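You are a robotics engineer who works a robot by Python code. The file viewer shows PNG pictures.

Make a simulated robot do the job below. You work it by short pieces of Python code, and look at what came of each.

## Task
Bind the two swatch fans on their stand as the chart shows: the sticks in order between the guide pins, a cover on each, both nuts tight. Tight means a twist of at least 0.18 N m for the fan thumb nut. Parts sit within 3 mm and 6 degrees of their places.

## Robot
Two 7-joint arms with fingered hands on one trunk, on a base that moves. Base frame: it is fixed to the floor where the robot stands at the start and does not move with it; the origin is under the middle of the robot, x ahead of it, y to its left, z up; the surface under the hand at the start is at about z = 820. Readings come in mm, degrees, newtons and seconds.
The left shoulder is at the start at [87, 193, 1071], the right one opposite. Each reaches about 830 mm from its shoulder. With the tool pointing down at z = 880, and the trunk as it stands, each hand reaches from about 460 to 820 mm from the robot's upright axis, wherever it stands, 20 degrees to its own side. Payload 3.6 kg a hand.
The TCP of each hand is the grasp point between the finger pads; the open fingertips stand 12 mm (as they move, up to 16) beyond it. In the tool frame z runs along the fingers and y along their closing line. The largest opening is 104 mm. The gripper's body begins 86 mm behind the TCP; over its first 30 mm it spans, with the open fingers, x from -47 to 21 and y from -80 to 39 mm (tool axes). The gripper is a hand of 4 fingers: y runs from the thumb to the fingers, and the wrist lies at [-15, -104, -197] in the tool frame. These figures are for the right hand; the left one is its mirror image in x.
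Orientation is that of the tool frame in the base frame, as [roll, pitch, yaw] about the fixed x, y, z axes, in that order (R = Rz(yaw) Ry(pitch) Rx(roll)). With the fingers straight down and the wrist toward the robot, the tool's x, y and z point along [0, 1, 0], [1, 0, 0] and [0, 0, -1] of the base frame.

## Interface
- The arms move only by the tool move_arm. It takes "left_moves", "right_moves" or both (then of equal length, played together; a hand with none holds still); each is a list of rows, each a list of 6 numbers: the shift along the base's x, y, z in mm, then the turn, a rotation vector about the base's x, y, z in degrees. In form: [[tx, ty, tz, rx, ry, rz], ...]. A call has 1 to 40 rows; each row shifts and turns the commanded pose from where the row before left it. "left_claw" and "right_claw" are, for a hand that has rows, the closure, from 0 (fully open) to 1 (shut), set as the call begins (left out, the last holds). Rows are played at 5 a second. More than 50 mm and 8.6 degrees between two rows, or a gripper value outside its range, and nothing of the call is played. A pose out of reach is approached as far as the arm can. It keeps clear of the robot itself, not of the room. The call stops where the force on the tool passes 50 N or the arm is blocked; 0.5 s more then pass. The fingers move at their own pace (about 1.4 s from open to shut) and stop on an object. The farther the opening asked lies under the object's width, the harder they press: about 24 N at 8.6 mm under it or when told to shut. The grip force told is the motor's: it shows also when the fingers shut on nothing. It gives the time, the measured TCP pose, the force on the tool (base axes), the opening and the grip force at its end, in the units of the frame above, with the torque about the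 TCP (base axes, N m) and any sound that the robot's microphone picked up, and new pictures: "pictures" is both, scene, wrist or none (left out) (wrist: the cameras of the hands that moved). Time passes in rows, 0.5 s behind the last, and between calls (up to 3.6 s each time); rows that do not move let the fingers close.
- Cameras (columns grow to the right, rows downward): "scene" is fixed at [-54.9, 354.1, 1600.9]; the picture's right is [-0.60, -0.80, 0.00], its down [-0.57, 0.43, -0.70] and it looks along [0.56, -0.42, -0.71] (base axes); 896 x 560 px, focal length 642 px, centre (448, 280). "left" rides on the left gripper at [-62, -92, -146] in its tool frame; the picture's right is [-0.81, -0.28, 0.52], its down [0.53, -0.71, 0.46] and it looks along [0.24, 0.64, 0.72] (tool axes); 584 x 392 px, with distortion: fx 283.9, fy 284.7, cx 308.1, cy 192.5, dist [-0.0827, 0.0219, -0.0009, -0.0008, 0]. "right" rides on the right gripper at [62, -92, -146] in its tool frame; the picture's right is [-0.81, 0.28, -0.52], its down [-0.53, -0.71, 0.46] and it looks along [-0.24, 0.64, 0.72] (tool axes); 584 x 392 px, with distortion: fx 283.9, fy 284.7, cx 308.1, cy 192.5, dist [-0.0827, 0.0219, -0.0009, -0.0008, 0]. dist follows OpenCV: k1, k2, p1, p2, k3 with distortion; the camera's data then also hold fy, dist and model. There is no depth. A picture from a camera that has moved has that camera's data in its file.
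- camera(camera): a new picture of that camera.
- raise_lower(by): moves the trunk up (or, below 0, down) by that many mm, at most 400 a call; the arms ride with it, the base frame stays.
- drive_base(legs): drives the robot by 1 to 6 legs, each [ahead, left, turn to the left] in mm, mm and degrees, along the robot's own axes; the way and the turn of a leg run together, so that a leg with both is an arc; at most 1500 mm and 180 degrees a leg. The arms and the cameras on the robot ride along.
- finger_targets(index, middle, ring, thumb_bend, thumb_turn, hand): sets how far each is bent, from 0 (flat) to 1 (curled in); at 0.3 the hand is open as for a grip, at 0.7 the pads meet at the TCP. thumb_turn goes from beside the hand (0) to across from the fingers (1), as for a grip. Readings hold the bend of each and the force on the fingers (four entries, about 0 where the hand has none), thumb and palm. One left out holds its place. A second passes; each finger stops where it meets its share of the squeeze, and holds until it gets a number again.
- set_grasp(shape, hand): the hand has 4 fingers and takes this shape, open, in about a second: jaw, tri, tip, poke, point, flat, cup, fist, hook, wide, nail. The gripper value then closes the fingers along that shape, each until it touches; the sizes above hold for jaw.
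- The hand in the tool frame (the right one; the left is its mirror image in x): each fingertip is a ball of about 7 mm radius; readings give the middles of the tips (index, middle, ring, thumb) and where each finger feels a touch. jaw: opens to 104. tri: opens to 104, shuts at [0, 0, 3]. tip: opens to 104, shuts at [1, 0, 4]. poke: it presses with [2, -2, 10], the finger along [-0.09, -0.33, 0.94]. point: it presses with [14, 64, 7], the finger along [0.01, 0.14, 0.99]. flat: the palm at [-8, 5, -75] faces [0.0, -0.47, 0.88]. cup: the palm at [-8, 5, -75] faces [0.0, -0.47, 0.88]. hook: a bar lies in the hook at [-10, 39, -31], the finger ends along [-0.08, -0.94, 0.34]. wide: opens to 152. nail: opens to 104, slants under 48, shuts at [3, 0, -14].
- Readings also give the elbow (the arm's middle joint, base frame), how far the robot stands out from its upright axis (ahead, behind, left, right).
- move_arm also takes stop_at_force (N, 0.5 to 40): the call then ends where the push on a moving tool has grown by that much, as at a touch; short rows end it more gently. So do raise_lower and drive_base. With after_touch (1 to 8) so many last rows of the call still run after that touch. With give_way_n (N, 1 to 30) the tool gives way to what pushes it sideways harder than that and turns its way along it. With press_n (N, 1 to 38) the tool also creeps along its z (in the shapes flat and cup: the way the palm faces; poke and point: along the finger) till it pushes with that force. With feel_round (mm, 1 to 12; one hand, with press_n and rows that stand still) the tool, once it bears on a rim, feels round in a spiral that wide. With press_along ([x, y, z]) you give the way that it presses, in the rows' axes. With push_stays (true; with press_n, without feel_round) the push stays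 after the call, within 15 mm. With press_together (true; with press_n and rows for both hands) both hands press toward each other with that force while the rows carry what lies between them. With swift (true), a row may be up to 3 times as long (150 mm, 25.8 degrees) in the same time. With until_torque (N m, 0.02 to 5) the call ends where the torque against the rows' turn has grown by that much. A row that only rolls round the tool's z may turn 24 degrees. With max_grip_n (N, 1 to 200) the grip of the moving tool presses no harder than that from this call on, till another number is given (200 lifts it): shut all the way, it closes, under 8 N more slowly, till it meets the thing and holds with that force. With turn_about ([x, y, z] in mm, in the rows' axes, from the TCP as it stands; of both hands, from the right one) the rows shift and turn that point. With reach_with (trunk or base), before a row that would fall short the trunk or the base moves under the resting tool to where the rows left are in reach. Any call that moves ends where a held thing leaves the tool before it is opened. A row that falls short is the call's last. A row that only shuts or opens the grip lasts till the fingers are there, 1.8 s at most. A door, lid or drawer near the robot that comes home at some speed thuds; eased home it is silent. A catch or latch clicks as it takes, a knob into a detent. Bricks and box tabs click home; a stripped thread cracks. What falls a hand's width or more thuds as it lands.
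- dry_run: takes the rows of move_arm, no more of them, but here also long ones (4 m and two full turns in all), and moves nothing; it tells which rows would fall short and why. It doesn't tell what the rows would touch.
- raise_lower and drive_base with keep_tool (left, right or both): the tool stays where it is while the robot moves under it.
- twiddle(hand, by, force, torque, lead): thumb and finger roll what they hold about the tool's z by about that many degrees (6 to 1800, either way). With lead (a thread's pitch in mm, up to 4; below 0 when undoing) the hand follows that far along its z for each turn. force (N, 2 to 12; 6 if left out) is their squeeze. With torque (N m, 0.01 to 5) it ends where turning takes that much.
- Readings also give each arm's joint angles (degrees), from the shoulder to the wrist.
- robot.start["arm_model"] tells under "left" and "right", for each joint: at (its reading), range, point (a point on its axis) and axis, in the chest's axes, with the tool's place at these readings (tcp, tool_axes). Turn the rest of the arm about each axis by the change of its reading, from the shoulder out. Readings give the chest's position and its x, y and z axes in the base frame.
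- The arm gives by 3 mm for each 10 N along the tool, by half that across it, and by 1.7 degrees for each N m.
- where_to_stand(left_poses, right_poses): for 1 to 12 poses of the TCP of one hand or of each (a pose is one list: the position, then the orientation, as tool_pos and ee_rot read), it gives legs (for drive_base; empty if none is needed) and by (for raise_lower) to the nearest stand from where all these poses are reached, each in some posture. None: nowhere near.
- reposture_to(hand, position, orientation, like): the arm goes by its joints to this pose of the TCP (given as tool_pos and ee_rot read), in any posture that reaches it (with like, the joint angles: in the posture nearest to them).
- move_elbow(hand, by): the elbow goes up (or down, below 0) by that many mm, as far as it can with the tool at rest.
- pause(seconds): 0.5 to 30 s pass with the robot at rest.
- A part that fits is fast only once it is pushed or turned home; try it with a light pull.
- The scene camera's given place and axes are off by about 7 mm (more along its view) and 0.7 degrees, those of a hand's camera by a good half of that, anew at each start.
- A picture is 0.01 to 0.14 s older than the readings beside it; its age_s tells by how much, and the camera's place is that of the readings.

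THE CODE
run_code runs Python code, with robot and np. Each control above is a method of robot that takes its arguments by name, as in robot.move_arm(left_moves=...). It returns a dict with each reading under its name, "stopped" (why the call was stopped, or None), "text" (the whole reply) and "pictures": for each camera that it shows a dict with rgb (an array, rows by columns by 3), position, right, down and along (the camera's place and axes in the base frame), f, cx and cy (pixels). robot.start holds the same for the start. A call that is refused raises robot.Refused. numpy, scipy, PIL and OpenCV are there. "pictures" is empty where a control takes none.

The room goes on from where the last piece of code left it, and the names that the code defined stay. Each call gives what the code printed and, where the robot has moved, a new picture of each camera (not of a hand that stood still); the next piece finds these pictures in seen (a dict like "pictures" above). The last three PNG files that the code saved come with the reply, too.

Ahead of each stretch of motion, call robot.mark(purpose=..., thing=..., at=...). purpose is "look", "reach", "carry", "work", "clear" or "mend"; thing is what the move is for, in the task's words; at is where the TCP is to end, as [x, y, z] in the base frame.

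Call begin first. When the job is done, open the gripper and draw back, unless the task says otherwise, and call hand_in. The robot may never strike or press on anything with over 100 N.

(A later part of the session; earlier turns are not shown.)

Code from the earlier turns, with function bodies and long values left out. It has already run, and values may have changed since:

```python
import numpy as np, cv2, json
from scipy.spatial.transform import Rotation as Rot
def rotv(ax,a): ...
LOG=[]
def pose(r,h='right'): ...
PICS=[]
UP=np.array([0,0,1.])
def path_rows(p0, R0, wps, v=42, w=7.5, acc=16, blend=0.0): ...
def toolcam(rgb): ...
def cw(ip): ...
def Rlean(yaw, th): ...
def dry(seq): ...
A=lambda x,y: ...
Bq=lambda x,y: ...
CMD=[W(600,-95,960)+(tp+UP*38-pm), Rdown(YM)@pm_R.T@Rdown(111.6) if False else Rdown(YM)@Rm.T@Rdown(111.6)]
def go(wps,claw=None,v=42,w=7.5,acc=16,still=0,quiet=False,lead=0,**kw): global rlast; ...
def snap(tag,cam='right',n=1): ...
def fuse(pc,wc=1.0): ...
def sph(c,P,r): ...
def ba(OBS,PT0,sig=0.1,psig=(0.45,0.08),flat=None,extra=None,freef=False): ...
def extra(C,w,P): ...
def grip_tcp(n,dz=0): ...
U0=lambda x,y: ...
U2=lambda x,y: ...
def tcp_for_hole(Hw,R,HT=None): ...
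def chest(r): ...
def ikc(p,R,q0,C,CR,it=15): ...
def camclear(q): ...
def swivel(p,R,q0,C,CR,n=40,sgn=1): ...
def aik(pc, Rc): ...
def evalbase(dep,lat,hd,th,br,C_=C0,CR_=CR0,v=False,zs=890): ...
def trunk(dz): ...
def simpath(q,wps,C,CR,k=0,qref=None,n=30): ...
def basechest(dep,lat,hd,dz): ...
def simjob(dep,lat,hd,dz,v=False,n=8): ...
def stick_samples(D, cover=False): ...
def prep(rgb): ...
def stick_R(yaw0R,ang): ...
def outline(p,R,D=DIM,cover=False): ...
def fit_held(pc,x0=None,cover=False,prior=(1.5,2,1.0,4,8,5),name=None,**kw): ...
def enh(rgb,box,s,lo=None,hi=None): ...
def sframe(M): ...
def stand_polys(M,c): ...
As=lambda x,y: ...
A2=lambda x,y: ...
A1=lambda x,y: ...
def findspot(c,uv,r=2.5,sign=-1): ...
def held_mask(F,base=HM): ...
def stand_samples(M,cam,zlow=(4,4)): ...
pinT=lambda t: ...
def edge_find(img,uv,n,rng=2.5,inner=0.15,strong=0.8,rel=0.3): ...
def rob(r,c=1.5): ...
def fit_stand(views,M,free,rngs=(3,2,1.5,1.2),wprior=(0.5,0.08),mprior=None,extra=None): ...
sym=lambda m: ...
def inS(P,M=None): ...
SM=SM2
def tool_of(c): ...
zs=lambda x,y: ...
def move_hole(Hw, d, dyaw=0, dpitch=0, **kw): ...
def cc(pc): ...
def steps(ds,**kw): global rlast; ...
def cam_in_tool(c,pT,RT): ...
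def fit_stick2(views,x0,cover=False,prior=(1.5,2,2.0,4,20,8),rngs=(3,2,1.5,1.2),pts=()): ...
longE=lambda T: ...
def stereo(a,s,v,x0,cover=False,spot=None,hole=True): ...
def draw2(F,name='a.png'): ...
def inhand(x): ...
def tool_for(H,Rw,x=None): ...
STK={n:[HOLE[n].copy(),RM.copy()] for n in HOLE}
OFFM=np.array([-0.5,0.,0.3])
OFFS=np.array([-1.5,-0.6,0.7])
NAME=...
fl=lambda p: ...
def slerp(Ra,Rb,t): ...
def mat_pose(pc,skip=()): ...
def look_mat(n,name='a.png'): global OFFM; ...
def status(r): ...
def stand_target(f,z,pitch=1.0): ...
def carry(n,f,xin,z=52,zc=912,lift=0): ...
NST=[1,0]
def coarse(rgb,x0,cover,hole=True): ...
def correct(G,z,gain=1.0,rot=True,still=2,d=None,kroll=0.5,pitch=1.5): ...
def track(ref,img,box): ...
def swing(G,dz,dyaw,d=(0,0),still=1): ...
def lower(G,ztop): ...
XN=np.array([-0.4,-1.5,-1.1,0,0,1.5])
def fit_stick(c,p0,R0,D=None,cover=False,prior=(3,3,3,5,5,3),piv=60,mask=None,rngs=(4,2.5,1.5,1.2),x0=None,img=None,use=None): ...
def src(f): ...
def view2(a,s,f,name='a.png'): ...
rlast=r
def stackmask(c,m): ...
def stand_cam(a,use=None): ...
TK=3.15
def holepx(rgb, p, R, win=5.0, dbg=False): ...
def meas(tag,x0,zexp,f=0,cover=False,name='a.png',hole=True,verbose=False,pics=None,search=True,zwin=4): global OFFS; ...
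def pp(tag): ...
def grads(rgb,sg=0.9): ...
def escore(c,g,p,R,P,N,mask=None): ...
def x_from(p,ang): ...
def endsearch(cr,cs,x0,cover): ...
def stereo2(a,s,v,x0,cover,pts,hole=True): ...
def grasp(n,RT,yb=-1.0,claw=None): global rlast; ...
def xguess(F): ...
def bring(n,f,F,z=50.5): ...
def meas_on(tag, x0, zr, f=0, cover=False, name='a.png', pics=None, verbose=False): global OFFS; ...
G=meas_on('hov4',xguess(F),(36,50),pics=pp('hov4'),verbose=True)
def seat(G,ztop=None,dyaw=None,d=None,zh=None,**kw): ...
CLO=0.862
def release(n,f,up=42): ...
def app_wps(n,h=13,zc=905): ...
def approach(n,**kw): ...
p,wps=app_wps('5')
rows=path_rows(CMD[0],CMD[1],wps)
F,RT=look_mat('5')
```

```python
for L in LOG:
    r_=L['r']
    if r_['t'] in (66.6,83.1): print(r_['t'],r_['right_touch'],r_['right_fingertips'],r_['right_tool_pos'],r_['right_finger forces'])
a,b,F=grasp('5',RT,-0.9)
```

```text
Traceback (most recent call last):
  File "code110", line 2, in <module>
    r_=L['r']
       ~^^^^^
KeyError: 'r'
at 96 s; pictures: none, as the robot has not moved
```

```python
for L in LOG:
    r_=L.get('r') if isinstance(L,dict) else None
    if r_ and r_['t'] in (66.6,83.1): print(r_['t'],r_['right_touch'],r_['right_fingertips'],r_['right_tool_pos'],r_['right_finger forces'])
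a,b,F=grasp('5',RT,-0.9)
```

```text
66.6 [None, [-9.1, 30.3, 3.9], None, None] [[8.0, 15.5, 4.4], [-9.0, 15.4, 3.3], [-25.3, -6.4, -55.9], [0.4, -16.0, 3.2]] [430.1, 98.2, 841.5] [0.0, 0.7, 0.1, 0.0, 0.0, 0.0]
83.1 [None, [-9.1, 29.2, 1.9], None, None] [[9.1, 13.9, 5.2], [-8.1, 14.7, 4.2], [-25.0, -6.9, -54.2], [-0.4, -14.7, 2.3]] [489.9, 121.9, 841.9] [0.0, 1.4, 0.1, 0.0, 0.0, 0.0]
t 96.9 None q [76.6, 11.1, -77.6, 57.5, 25.1, -56.5, 75.9] F [-0.9, 0.3, 2.8] w 14.7 [0.0, 2.7, 0.0, 0.1, 0.1, 0.0] err [-1.2  0.2  1.1]
t 98.3 None q [76.6, 11.0, -77.5, 57.3, 25.2, -56.5, 75.7] F [-0.2, -0.2, 0.9] w 8.7 [6.0, 4.9, 0.0, 0.0, 11.1, 0.0] err [-2.4  0.   0.3]
[[8.3, 9.6, 4.3], [-8.9, 10.9, 3.3], [-24.6, -6.8, -61.0], [0.7, -12.1, 3.3]] [[7.1, 5.0, 3.9], [-9.6, 6.3, 3.1], None, [0.3, -6.0, 3.0]]
at [ 0.2 -0.6 -0.9  0.1  0.1  1.9] grip [-0.2 -0.3  0.3  1.4 -0.1  2. ] [372.7 280.5]
at 98 s; pictures: scene, right, b.png
```

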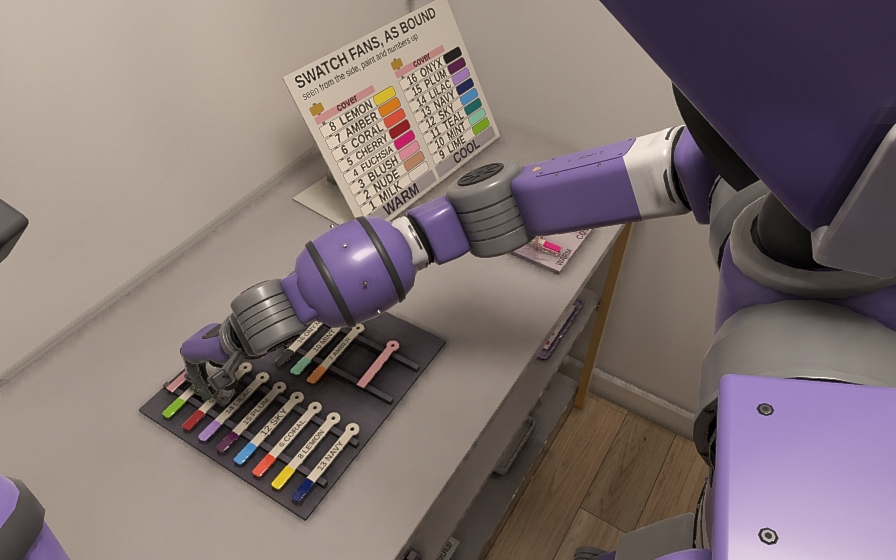

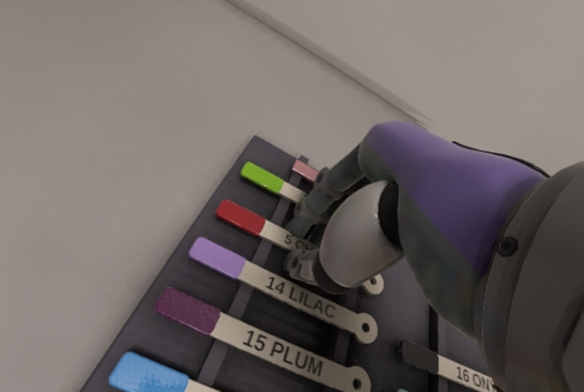

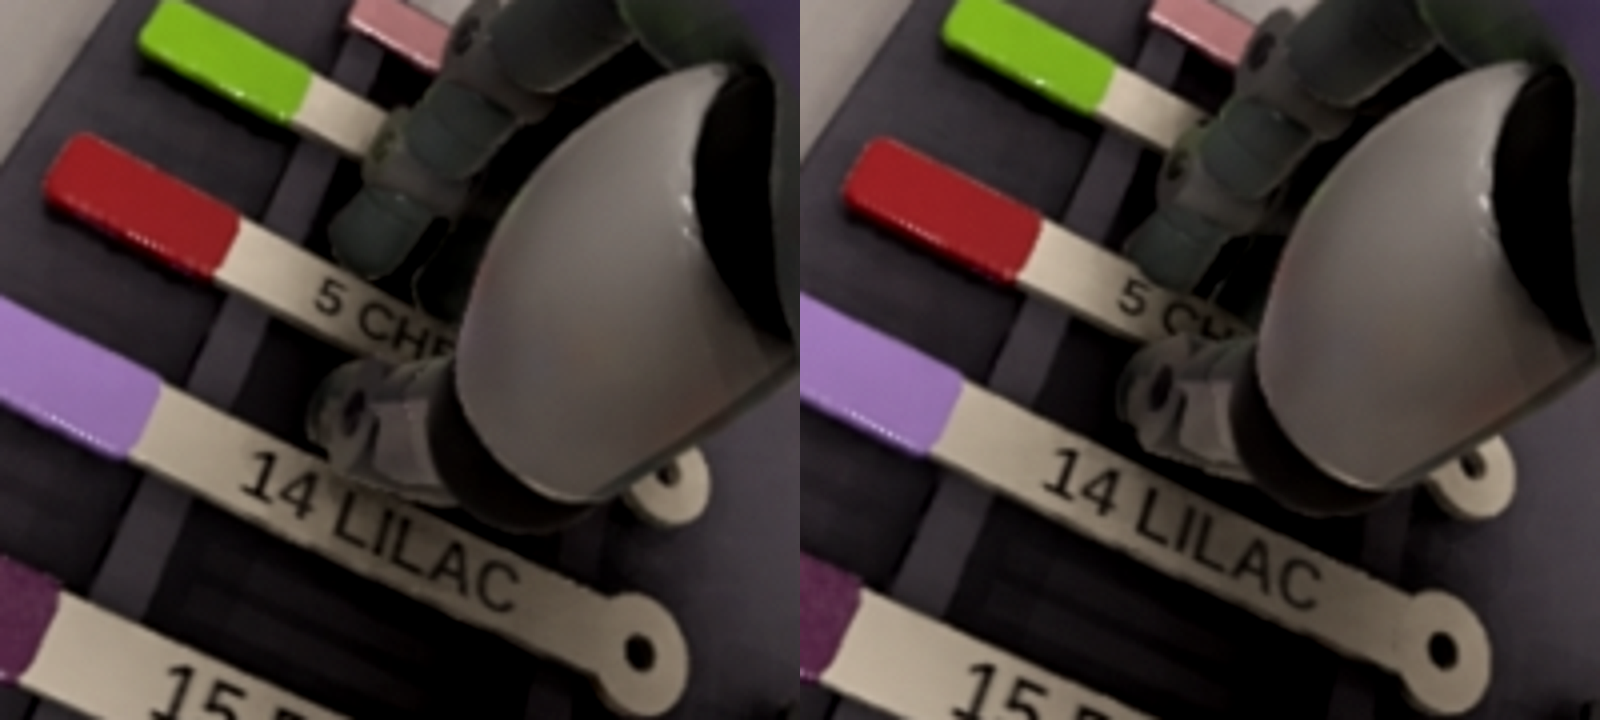

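```python
G=bring('5',0,F,z=51)
```

```text
t 102.6 None q [56.1, 81.6, -69.1, 65.0, 138.3, -77.3, -107.0] F [0.3, -0.2, 0.9] w 7.3 [5.7, 5.0, 0.1, 0.0, 10.6, 0.1] err [-2.6 -1.4 -1.1]
[[8.3, 9.6, 4.3], [-8.9, 10.9, 3.3], [-26.0, -4.2, -66.3], [-0.3, -11.0, 2.8]] [[7.3, 5.2, 3.7], [-8.7, 5.8, 3.2], None, [-0.2, -6.6, 3.3]]
hov5 hole [-0.92  0.76 50.51] ('tri', [-1.03, 0.9, 50.36], [0.02, 0.02], 0.78) pins [-0.6 50.5] ypr [1.  0.  2.1] x [-0.7 -1.1 -2.5  2.   2.7  5.9] uh [373.5 278.8] w [-0.11  0.44  0.5   0.05  0.    0.04]
at 103 s; pictures: scene, right, a.png
```

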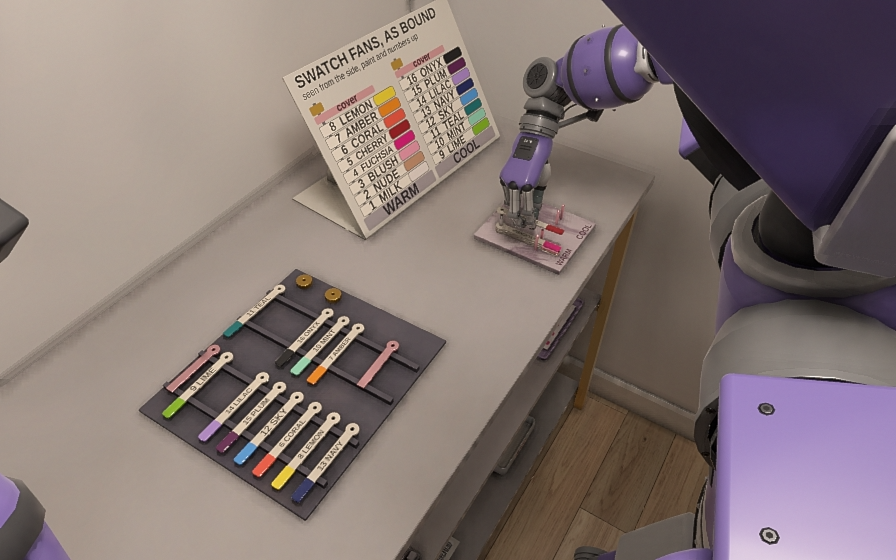

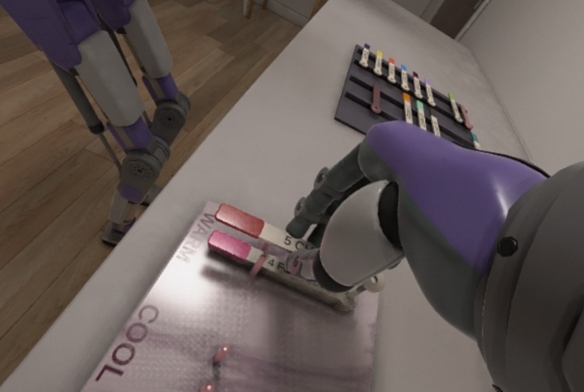

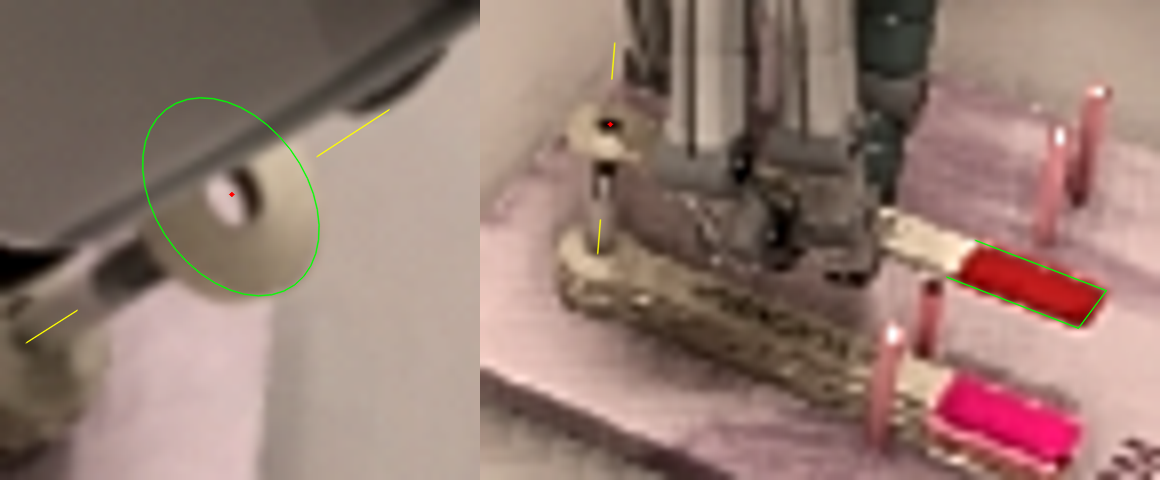

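```python
def thread(G,n,tol=0.65,zc=48.2):
    f=G['f']; cov=n[0]=='c'; k=0
    while np.hypot(*G['d'][:2])>tol:
        if k==3 or np.hypot(*G['d'][:2])>5 or np.abs(G['e']).max()>0.3: print('not centred'); return G,False
        big=abs(G['ang'][0])>1.8 or abs(G['ang'][1]-1)>3 or abs(G['ang'][2])>4
        correct(G,zc,rot=big,gain=0.9,d=G['d'],still=1); k+=1
        G=meas('hov'+n,G['x'],zc,f,cover=cov,search=False,zwin=3,name='b.png')
    d=-0.85*G['d'][:2]; dz=G['d'][2]-39.5; h=max(G['d'][2]-47.3,0.6)
    rest=dz-h; steps([[d[0],d[1],-h]]+[[0,0,-rest*w_] for w_ in (.18,.26,.32,.24)])
    G2=meas_on('thr'+n,G['x'],(36,48),f,cover=cov); return G2,True
G,ok=thread(G,'5')
```

```text
t 103.4 None q [56.2, 80.9, -69.0, 64.0, 138.0, -77.6, -107.2] F [-0.1, 1.0, 0.3] w 7.2 [5.5, 4.5, 0.1, 0.0, 10.3, 0.1] err [-0.9 -0.7 -0.5]
hov5 hole [ 0.72 -0.02 48.16] ('tri', [0.86, 0.2, 48.06], [0.15, 0.14], 0.74) pins [-1.8 48.7] ypr [1.4 0.4 2.7] x [-0.5 -0.7 -1.9  2.4  2.2  6.5] uh [373.4 278.5] w [-0.52  0.7  -0.53  0.04 -0.08  0.01]
t 104.0 None q [56.1, 81.2, -68.9, 64.6, 138.0, -77.4, -107.0] F [-0.1, 0.2, 0.6] w 7.0 [6.2, 4.8, 0.0, 0.0, 10.9, 0.0] err [-0.1  0.3  1. ]
hov5 hole [ 0.46  3.33 47.5 ] ('tri', [0.49, 3.57, 47.53], [-0.07, -0.06], 0.7) pins [-0.4 50.3] ypr [2.8 2.1 2.6] x [-0.7 -1.7 -2.8  3.7  0.6  6.5] uh [371.9 276.8] w [-0.15  0.41 -0.14 -0.01  0.06 -0.02]
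t 104.9 None q [54.5, 81.9, -69.0, 64.3, 141.6, -76.0, -107.6] F [0.2, -0.8, -0.5] w 6.9 [5.9, 4.9, 0.1, 0.0, 10.9, 0.0] err [-1.7  0.8  0.1]
hov5 hole [-0.52 -0.78 47.39] ('tri', [-0.88, -0.65, 47.56], [-0.02, -0.02], 0.73) pins [ 0.2 50.3] ypr [-0.8  2.2  2.3] x [-0.3 -0.7 -1.5  2.6  0.1  7.6] uh [371.8 278.8] w [-0.11  0.93 -0.3   0.   -0.01  0.19]
not centred
at 105 s; pictures: scene, b.png
```

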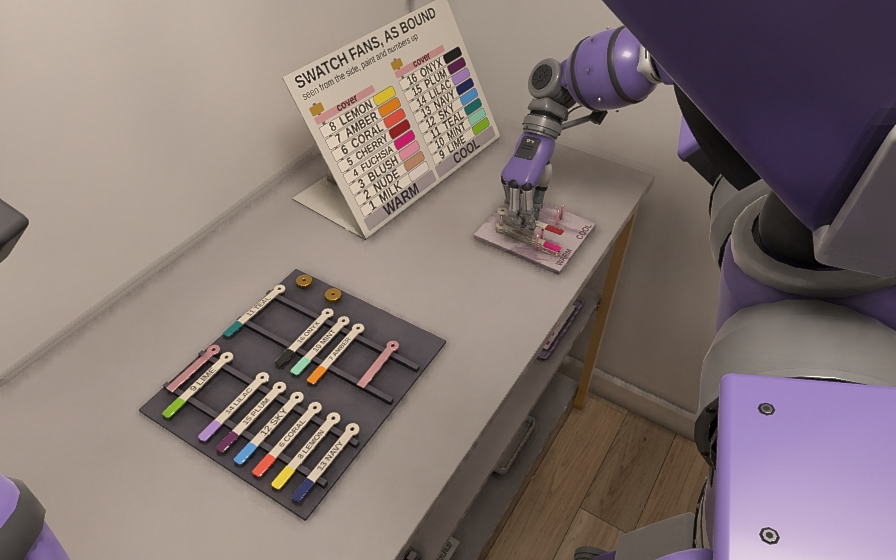

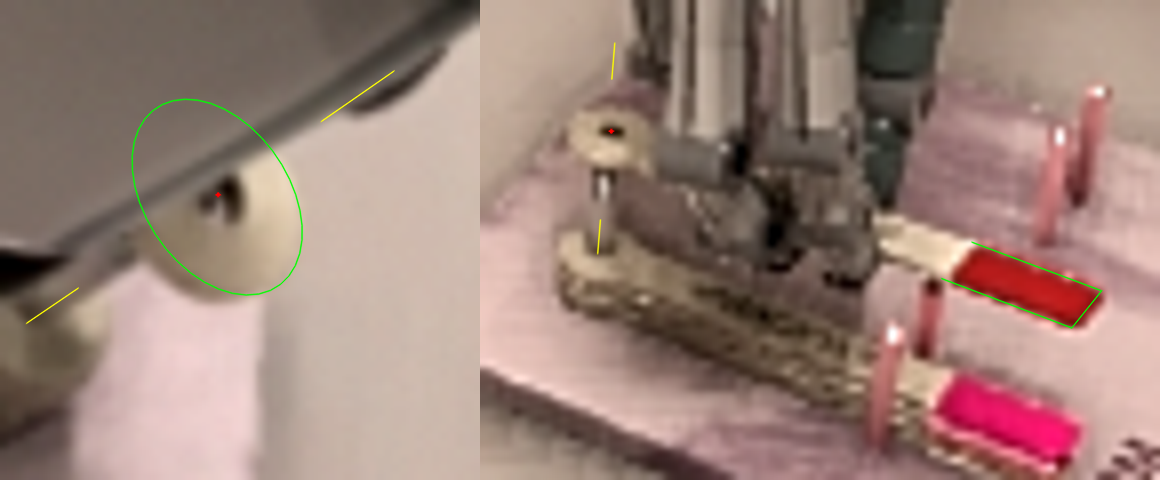

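```python
def dive(G,n,zend=39.5,gain=0.85):
    f=G['f']; d=-gain*G['d'][:2]; dz=G['d'][2]-zend; h=max(G['d'][2]-47.3,0.6); rest=dz-h
    rows=[[d[0],d[1],-h]] if h<2 else [[d[0]*.6,d[1]*.6,-h*.4],[d[0]*.4,d[1]*.4,-h*.6]]
    steps(rows+[[0,0,-rest*w_] for w_ in (.18,.26,.32,.24)])
    return meas_on('thr'+n,G['x'],(36,48),f,cover=n[0]=='c')
G=dive(G,'5')
```

```text
t 106.4 None F [-0.5, -0.1, 0.4] err [-1.2  0.  -0.8] w 6.9 [5.5, 5.3, 0.0, 0.0, 10.9, 0.0]
thr5 z 41.5 hole [ 0.13 -1.19 43.07] pins [-0.2 37.6] ypr [-0.8 -4.1  2.3] x [-0.6 -1.  -3.8  3.4  6.3  7.5] uh [375.1 275.6] w [-0.37  0.23 -0.52  0.   -0.05 -0.04]
at 106 s; pictures: scene, right, a.png
```

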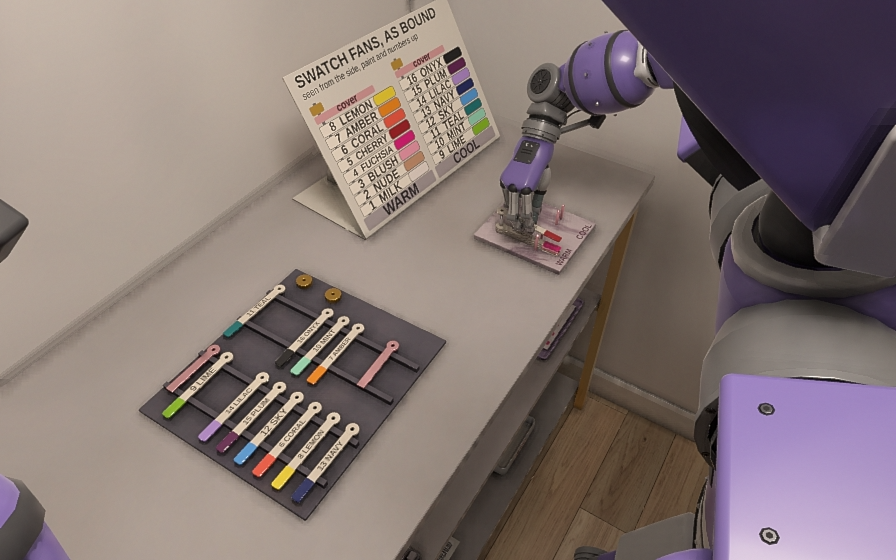

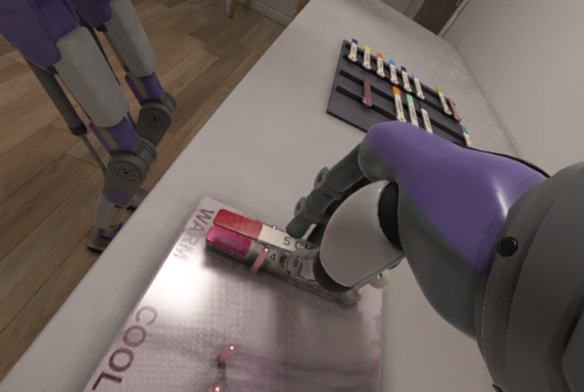

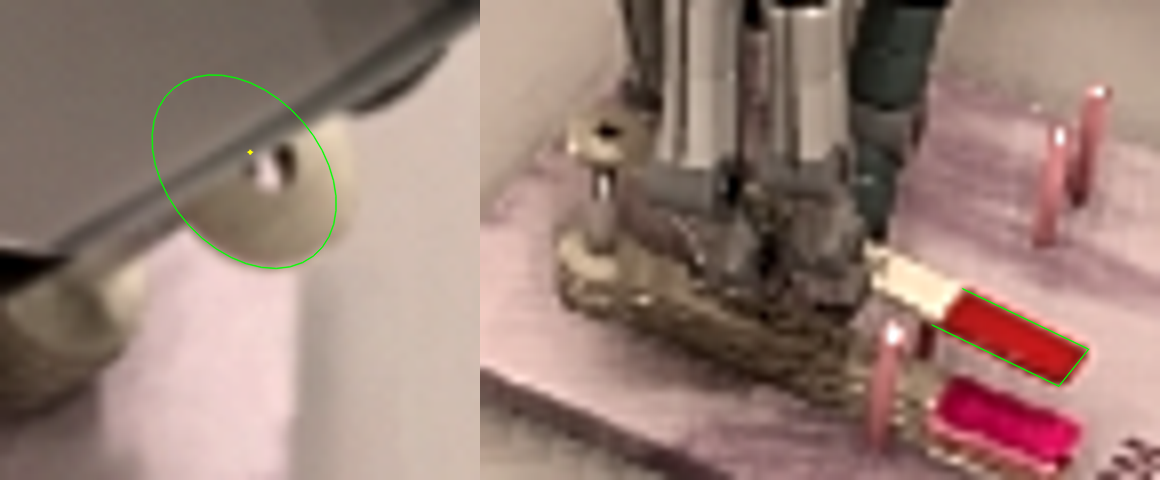

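```python
x_=G['x'].copy(); x_[4]=8.5; x_[2]=-3
G=meas('thr5',x_,47,0,pics=pp('thr5'),search=False,zwin=3,verbose=True)
draw2(G,'b.png')
```

```text
thr5 hole [-0.15 -1.53 46.59] ('tri', [0.29, -1.47, 46.39], [0.06, 0.06], 0.71) pins [-0.3 38.5] ypr [-0.9 -6.1  3.1] x [-0.5 -0.9 -2.4  3.4  8.2  8.4] uh [377.6 274. ] w [-0.3   0.24 -0.4   0.   -0.02 -0.04]
[{'cap01': (9, -0.57), 'cap10': (4, 0.29), 'cap11': (5, -0.05), 'far': (27, -0.01), 'pin01': (20, -0.16), 'pin10': (17, -0.11), 'pin11': (3, -0.52)}] [{'end': (11, -0.08), 'paint+1': (24, 0.21), 'paint-1': (24, 0.15), 'ring': (14, -0.12), 'side+1': (20, -0.06), 'side-1': (13, -0.35), 'start': (11, 0.02)}, {'end': (11, -0.57), 'paint+1': (24, 0.06), 'paint-1': (24, -0.29), 'side+1': (12, -0.24), 'side-1': (12, 0.54)}]
at 106 s; pictures: a.png, b.png
```

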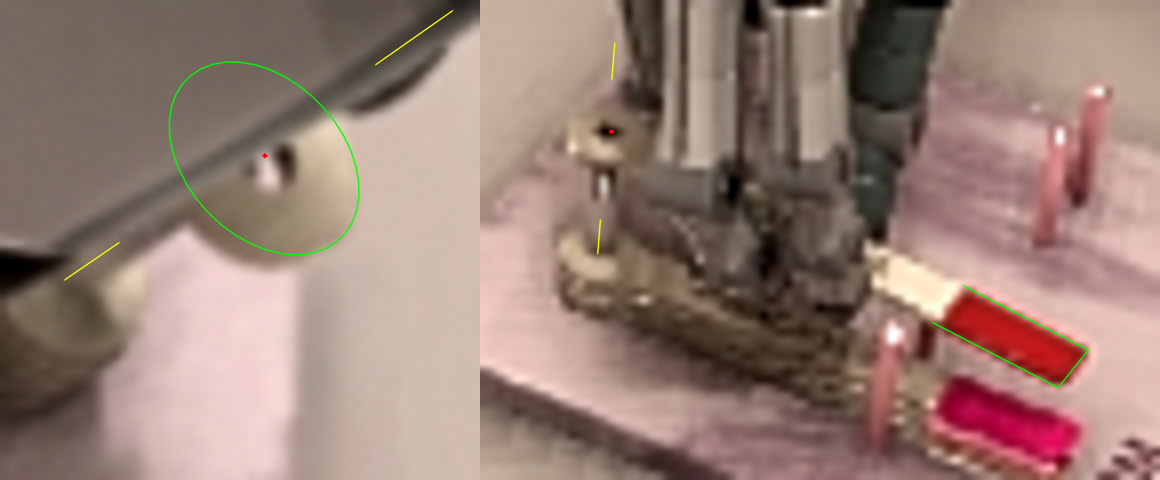

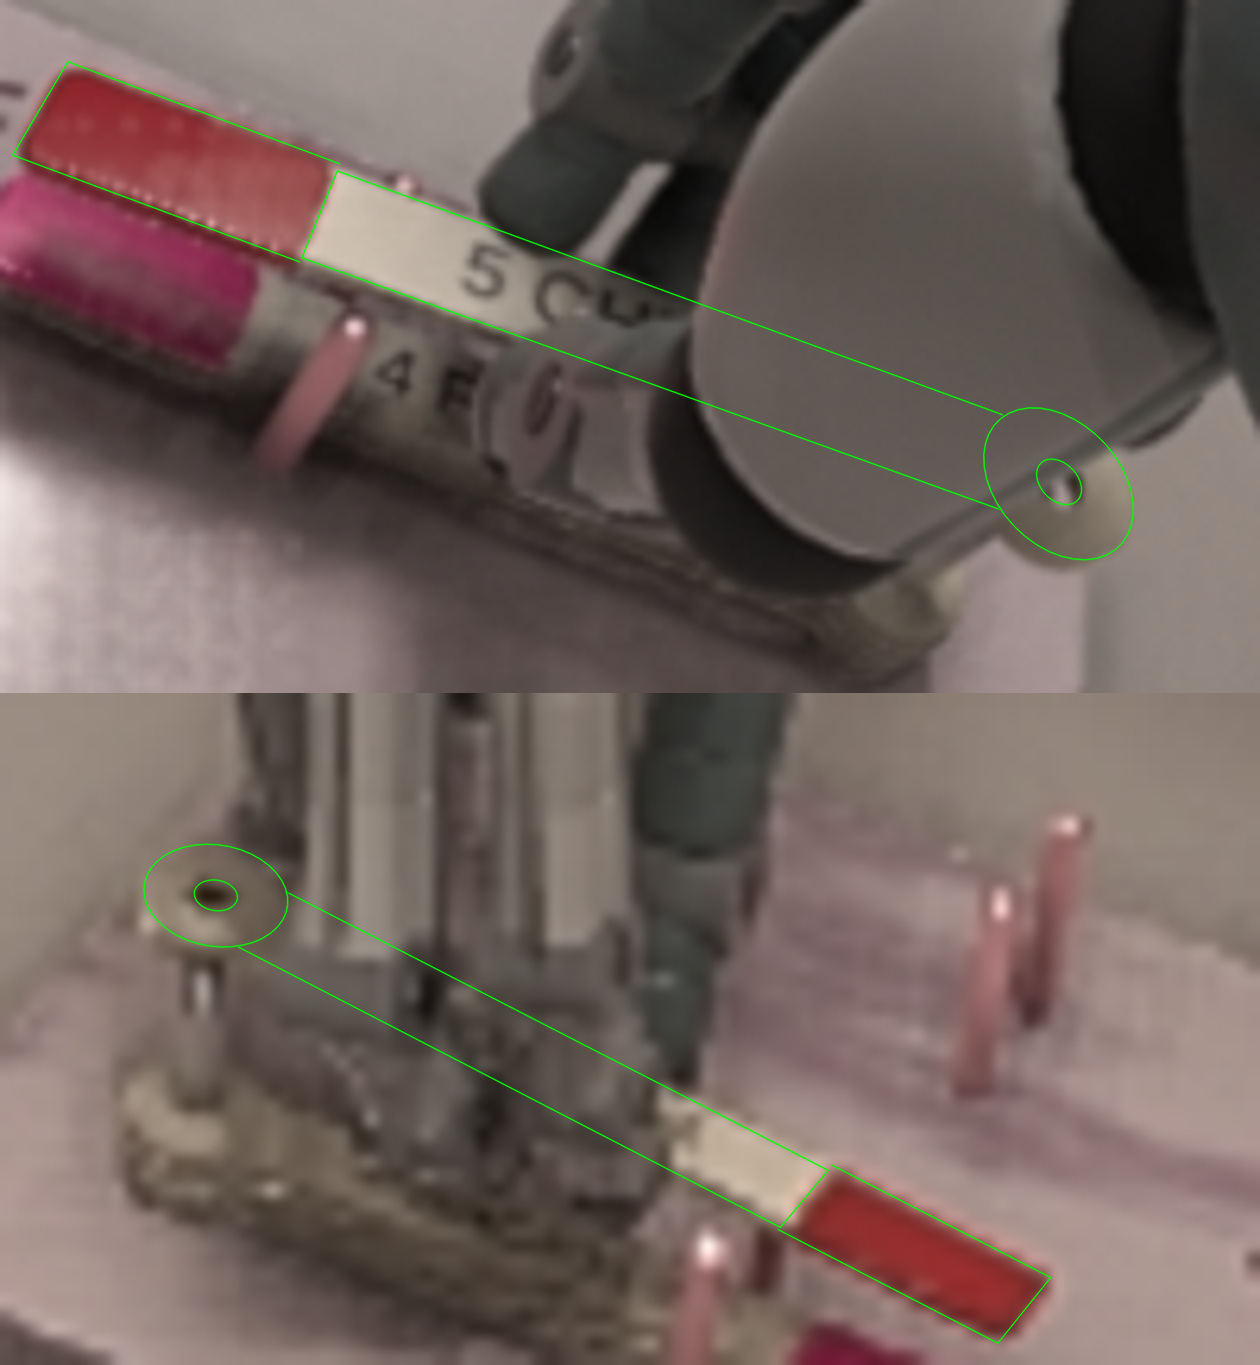

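```python
steps([[0.05,0.8,0.6],[0,0.8,0.4],[0,0.4,0],[0,0,0]])
x_=G['x'].copy(); x_[4]=3
G=meas_on('thr5b',x_,(36,48),0)
```

```text
t 107.2 None F [-0.5, -0.4, 0.1] err [-0.8  0.7  1.1] w 6.7 [5.7, 5.4, 0.1, 0.1, 11.0, 0.0]
thr5b z 44.0 hole [ 0.12  0.66 46.22] pins [ 3.3 42. ] ypr [-2.  -3.1  2.9] x [-0.3 -0.6 -1.8  1.9  5.5  8. ] uh [375.7 277.5] w [-0.47  0.86 -0.27 -0.02  0.01  0.21]
at 107 s; pictures: scene, a.png
```

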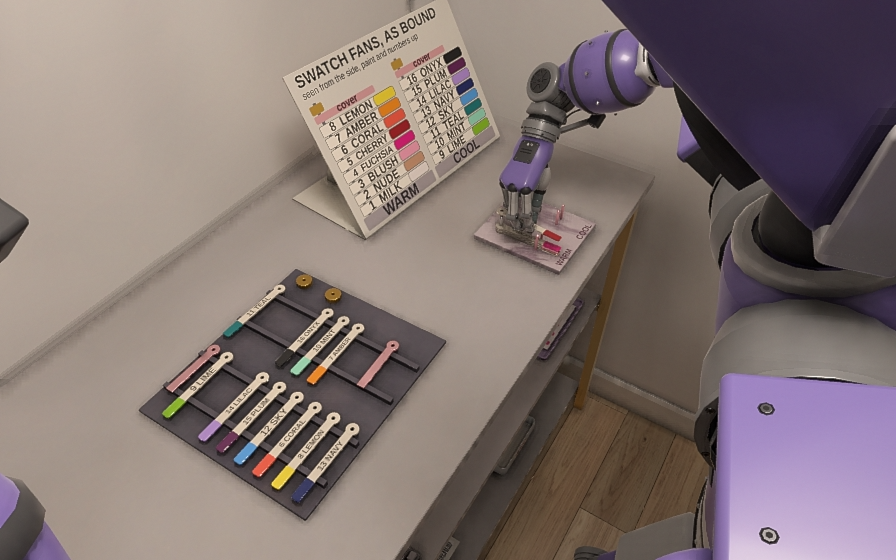

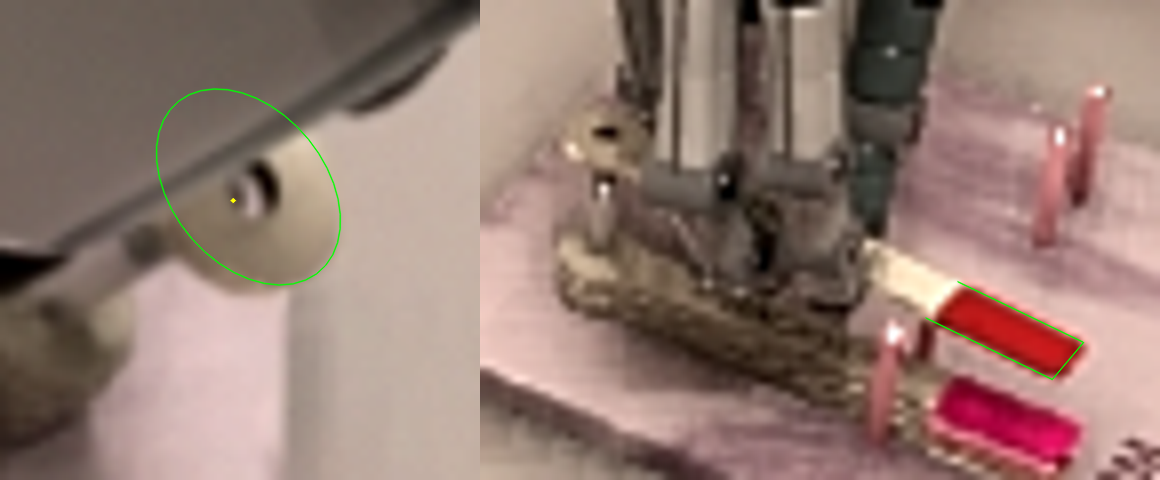

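```python
G=meas('thr5b',G['x'],46.3,0,pics=pp('thr5b'),search=False,zwin=2.5,verbose=True)
for tg in ('hov5','thr5','thr5b'):
    for pc in [p for p in PICS if p['tag']==tg and p['cam']=='right']:
        fuse(pc,0); print(tg,'cmd',inS(pc['cmd'][0]),'read',inS(pc['pf']),np.round(Rot.from_matrix(pc['Rf']@pc['cmd'][1].T).as_rotvec(degrees=True),2))
print(inS(tool_of(G['v']['cf'])[0]))
```

```text
thr5b hole [-0.04  0.13 47.04] ('tri', [-0.4, 0.09, 47.41], [-0.01, -0.01], 0.66) pins [ 3.2 42.2] ypr [-2.3 -3.7  2.9] x [-0.2 -0.5 -1.5  1.6  6.   8. ] uh [376.1 277.7] w [-0.47  0.86 -0.27 -0.02  0.01  0.21]
[{'cap01': (9, 0.06), 'cap10': (8, 0.2), 'far': (26, 0.01), 'pin00': (5, -0.82), 'pin01': (20, -0.1), 'pin10': (20, -0.03)}] [{'end': (11, 0.14), 'hole': (8, -0.06), 'paint+1': (24, 0.29), 'paint-1': (24, 0.11), 'ring': (19, 0.53), 'side+1': (21, 0.09), 'side-1': (12, -0.31), 'start': (11, -0.16)}, {'end': (11, -0.88), 'paint+1': (24, -0.1), 'paint-1': (24, -0.05), 'side+1': (12, -0.33), 'side-1': (12, 0.83)}]
hov5 cmd [-53.96  -0.51  54.9 ] read [-56.67  -1.79  53.64] [0.14 0.12 0.18]
hov5 cmd [-53.13  -1.2   52.59] read [-54.8   -2.91  52.14] [0.19 0.11 0.15]
hov5 cmd [-53.78  -1.18  52.63] read [-55.13  -1.63  53.81] [0.2  0.12 0.19]
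hov5 cmd [-54.4   -1.58  52.82] read [-55.89  -1.86  52.72] [0.29 0.26 0.18]
thr5 cmd [-53.96  -0.91  44.93] read [-55.2   -1.99  44.28] [0.26 0.14 0.23]
thr5b cmd [-53.91   1.09  45.93] read [-54.57   0.86  46.3 ] [0.25 0.13 0.13]
[-55.13   1.96  46.  ]
at 107 s; pictures: a.png
```

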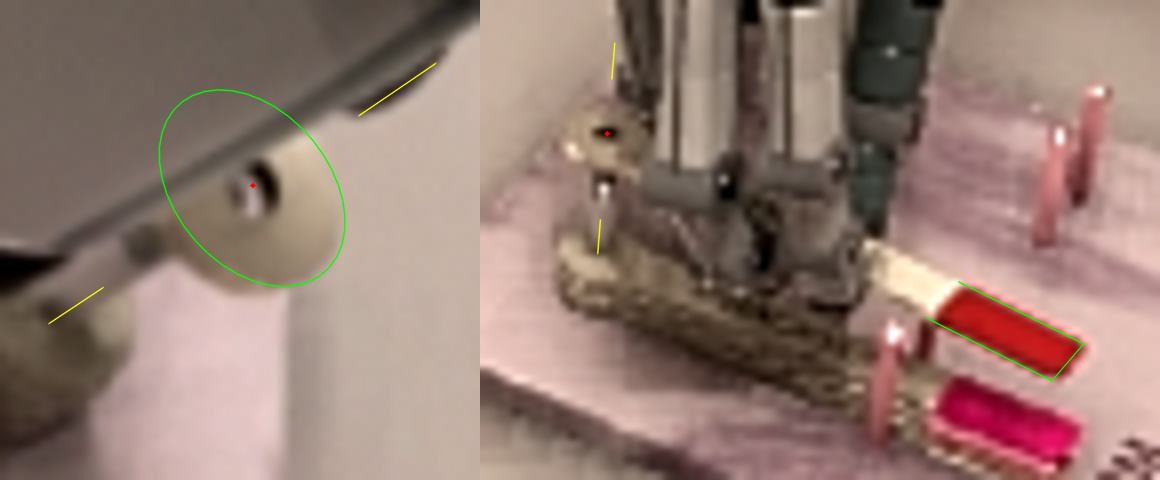

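```python
steps([[0,-0.2,-1.2],[0,0,-1.5],[0,0,-1.3]])
G=meas_on('thr5c',G['x'],(38,48),0)
```

```text
t 108.2 None F [-0.4, 0.0, -1.1] err [-1.3  1.8 -0.1] w 6.8 [5.6, 5.5, 0.0, 0.0, 10.7, 0.0]
thr5c z 38.0 hole [ 0.05  0.56 36.79] pins [ 2.8 38.8] ypr [-1.7  1.5  2.4] x [-0.2 -0.5 -1.5  1.7  0.9  7.5] uh [372.2 279.9] w [ 0.01  0.4  -0.43 -0.03 -0.07  0.19]
at 108 s; pictures: scene, right, a.png
```

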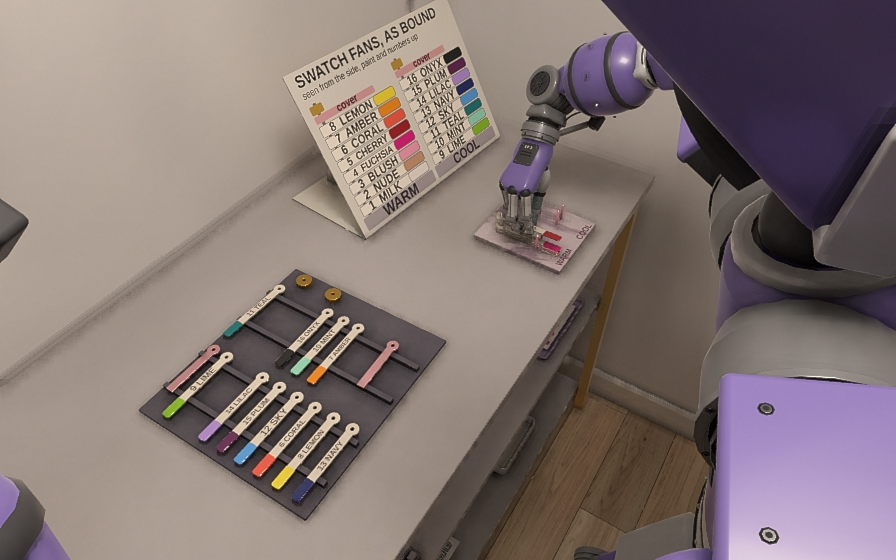

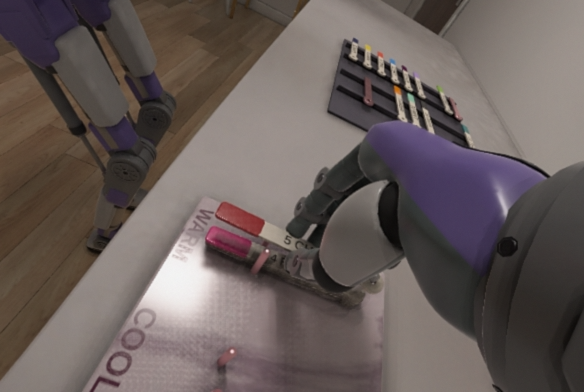

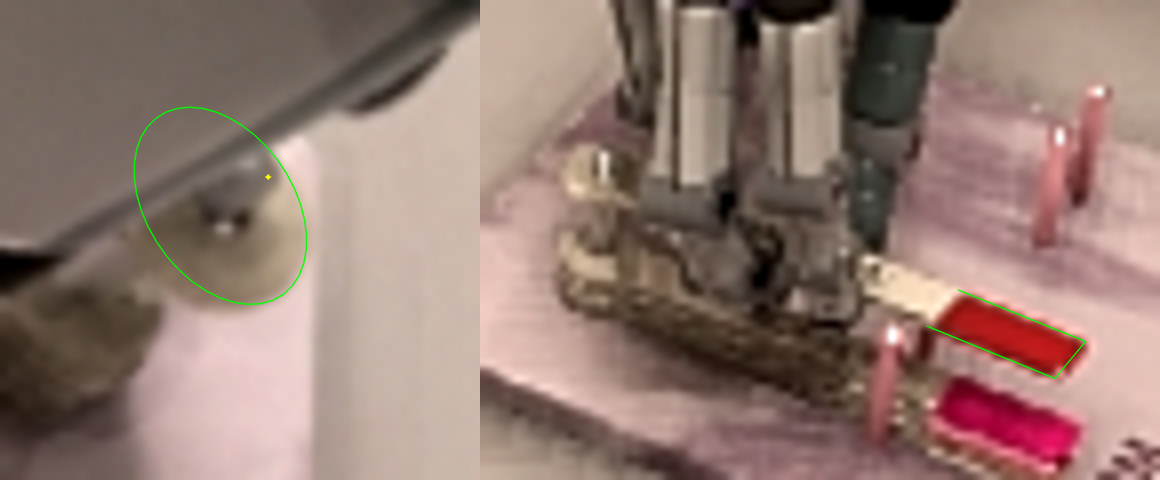

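```python
def seat(G,ztop=None,dyaw=None,d=None,zh=None,**kw):
    O,s1,s2=sframe(SM); Hc=G['Hw']-OFFS; f=G['f']
    ztop=max(19,NST[f]*TK+8) if ztop is None else ztop
    d=np.clip(-0.4*G['d'][:2],-.5,.5) if d is None else np.array(d)
    dyaw=np.degrees((G['pin'][1]+d[1])/76.6) if dyaw is None else dyaw
    Rz=rotv(UP,np.radians(dyaw)); sh=d[0]*s1+d[1]*s2
    zp=(G['d'][2] if zh is None else zh)+58*G['Rw'][2,0]; p=Hc+Rz@(CMD[0]-Hc)+sh; R=Rz@CMD[1]; dz=zp-ztop
    z1=float(np.clip(G['pin'][2]-TK-35,0.5,dz*.3)) if abs(dyaw)>0.8 else min(2.5,dz*.3)
    r=go([(p-UP*z1,R),(p-UP*min(7,dz*.6),R),(p-UP*dz,R)],v=5,w=1.5,acc=2.5,quiet=True,stop_at_force=3,**kw); status(r); print('  dyaw',round(dyaw,2),'dz',round(dz,1),r['right_fingertips'],r['right_touch'])
    a=snap('down',n=2); s=snap('down','scene',n=3); view2(a,s,f); return a,s
a,s=seat(G)
```

```text
STOPPED stopped in row 5 (right hand): the force on the tool changed by as much as was asked; the commanded pose now lies on the row's line, as far along as the tool got
t 109.7 stopped in row 5 (right hand): the force on the tool changed by as much as was asked; the commanded pose now lies on the row's line, as far along as the tool got q [54.0, 79.2, -68.5, 61.0, 140.2, -77.3, -109.7] F [-1.1, 1.7, -0.1] w 6.8 [6.0, 5.5, 0.0, 0.0, 10.2, 0.0] err [0. 0. 0.]
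  dyaw 1.95 dz 17.7 [[9.0, 10.0, 3.6], [-8.9, 11.1, 4.3], [-26.0, -4.2, -66.3], [-0.3, -11.0, 2.8]] [[7.7, 5.0, 4.7], [-9.5, 6.2, 4.0], None, [0.4, -5.5, 2.7]]
at 110 s; pictures: scene, right, a.png
```

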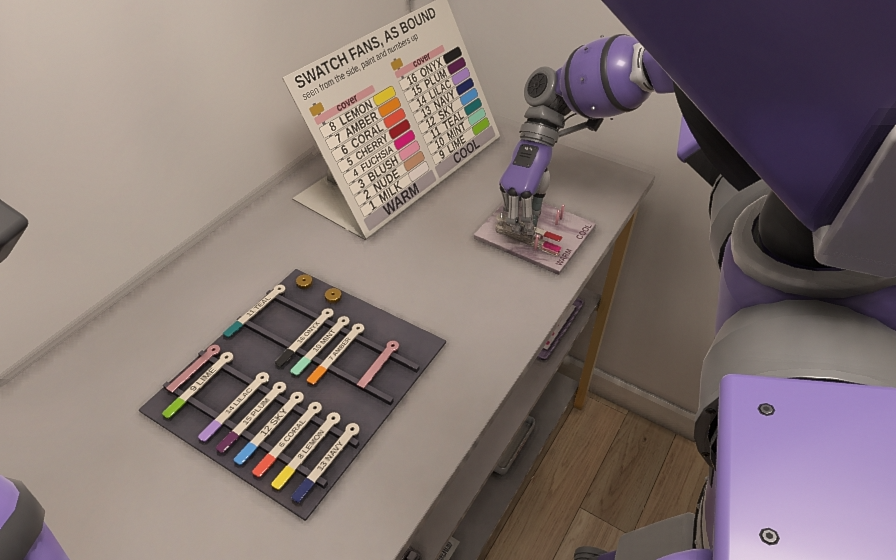

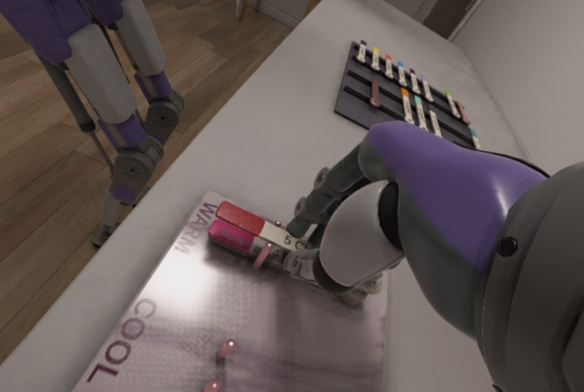

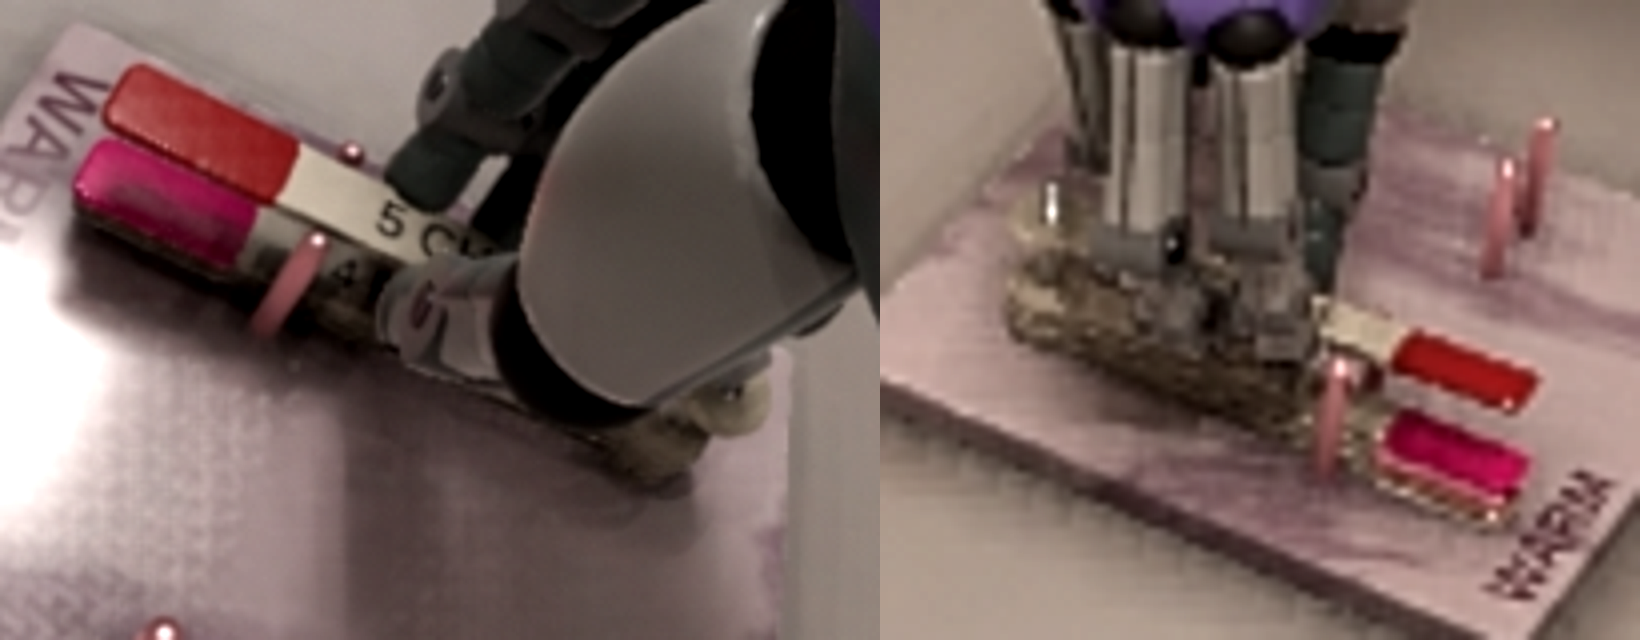

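```python
print(rlast['right_ft_force'],rlast['right_wrist_torque'],inS(pose(rlast)[0]))
G=meas_on('mid5',G['x'],(28,42),0); draw2(G,'b.png')
pT,RT=tool_of(G['v']['cf']); print([inS(pT+RT@np.array(t)) for t in rlast['right_fingertips']], OFFS)
```

```text
[-1.1, 1.7, -0.1] [0.0, 0.03, -0.03] [-54.48   0.36  38.3 ]
mid5 z 30.5 hole [ 0.01  0.34 30.67] pins [ 0.8 35.2] ypr [-0.3  3.4  2.6] x [-0.2 -0.7 -2.8  1.1 -0.9  7.7] uh [369.5 281.8] w [ 0.1   1.06 -0.21  0.    0.08  0.13]
[array([-64.4 ,  10.3 ,  37.05]), array([-46.83,  11.19,  33.47]), array([-18.8 , -10.75,  98.61]), array([-55.73, -10.83,  34.45])] [-0.52569601 -0.71930709 -0.08879864]
at 110 s; pictures: a.png, b.png
```

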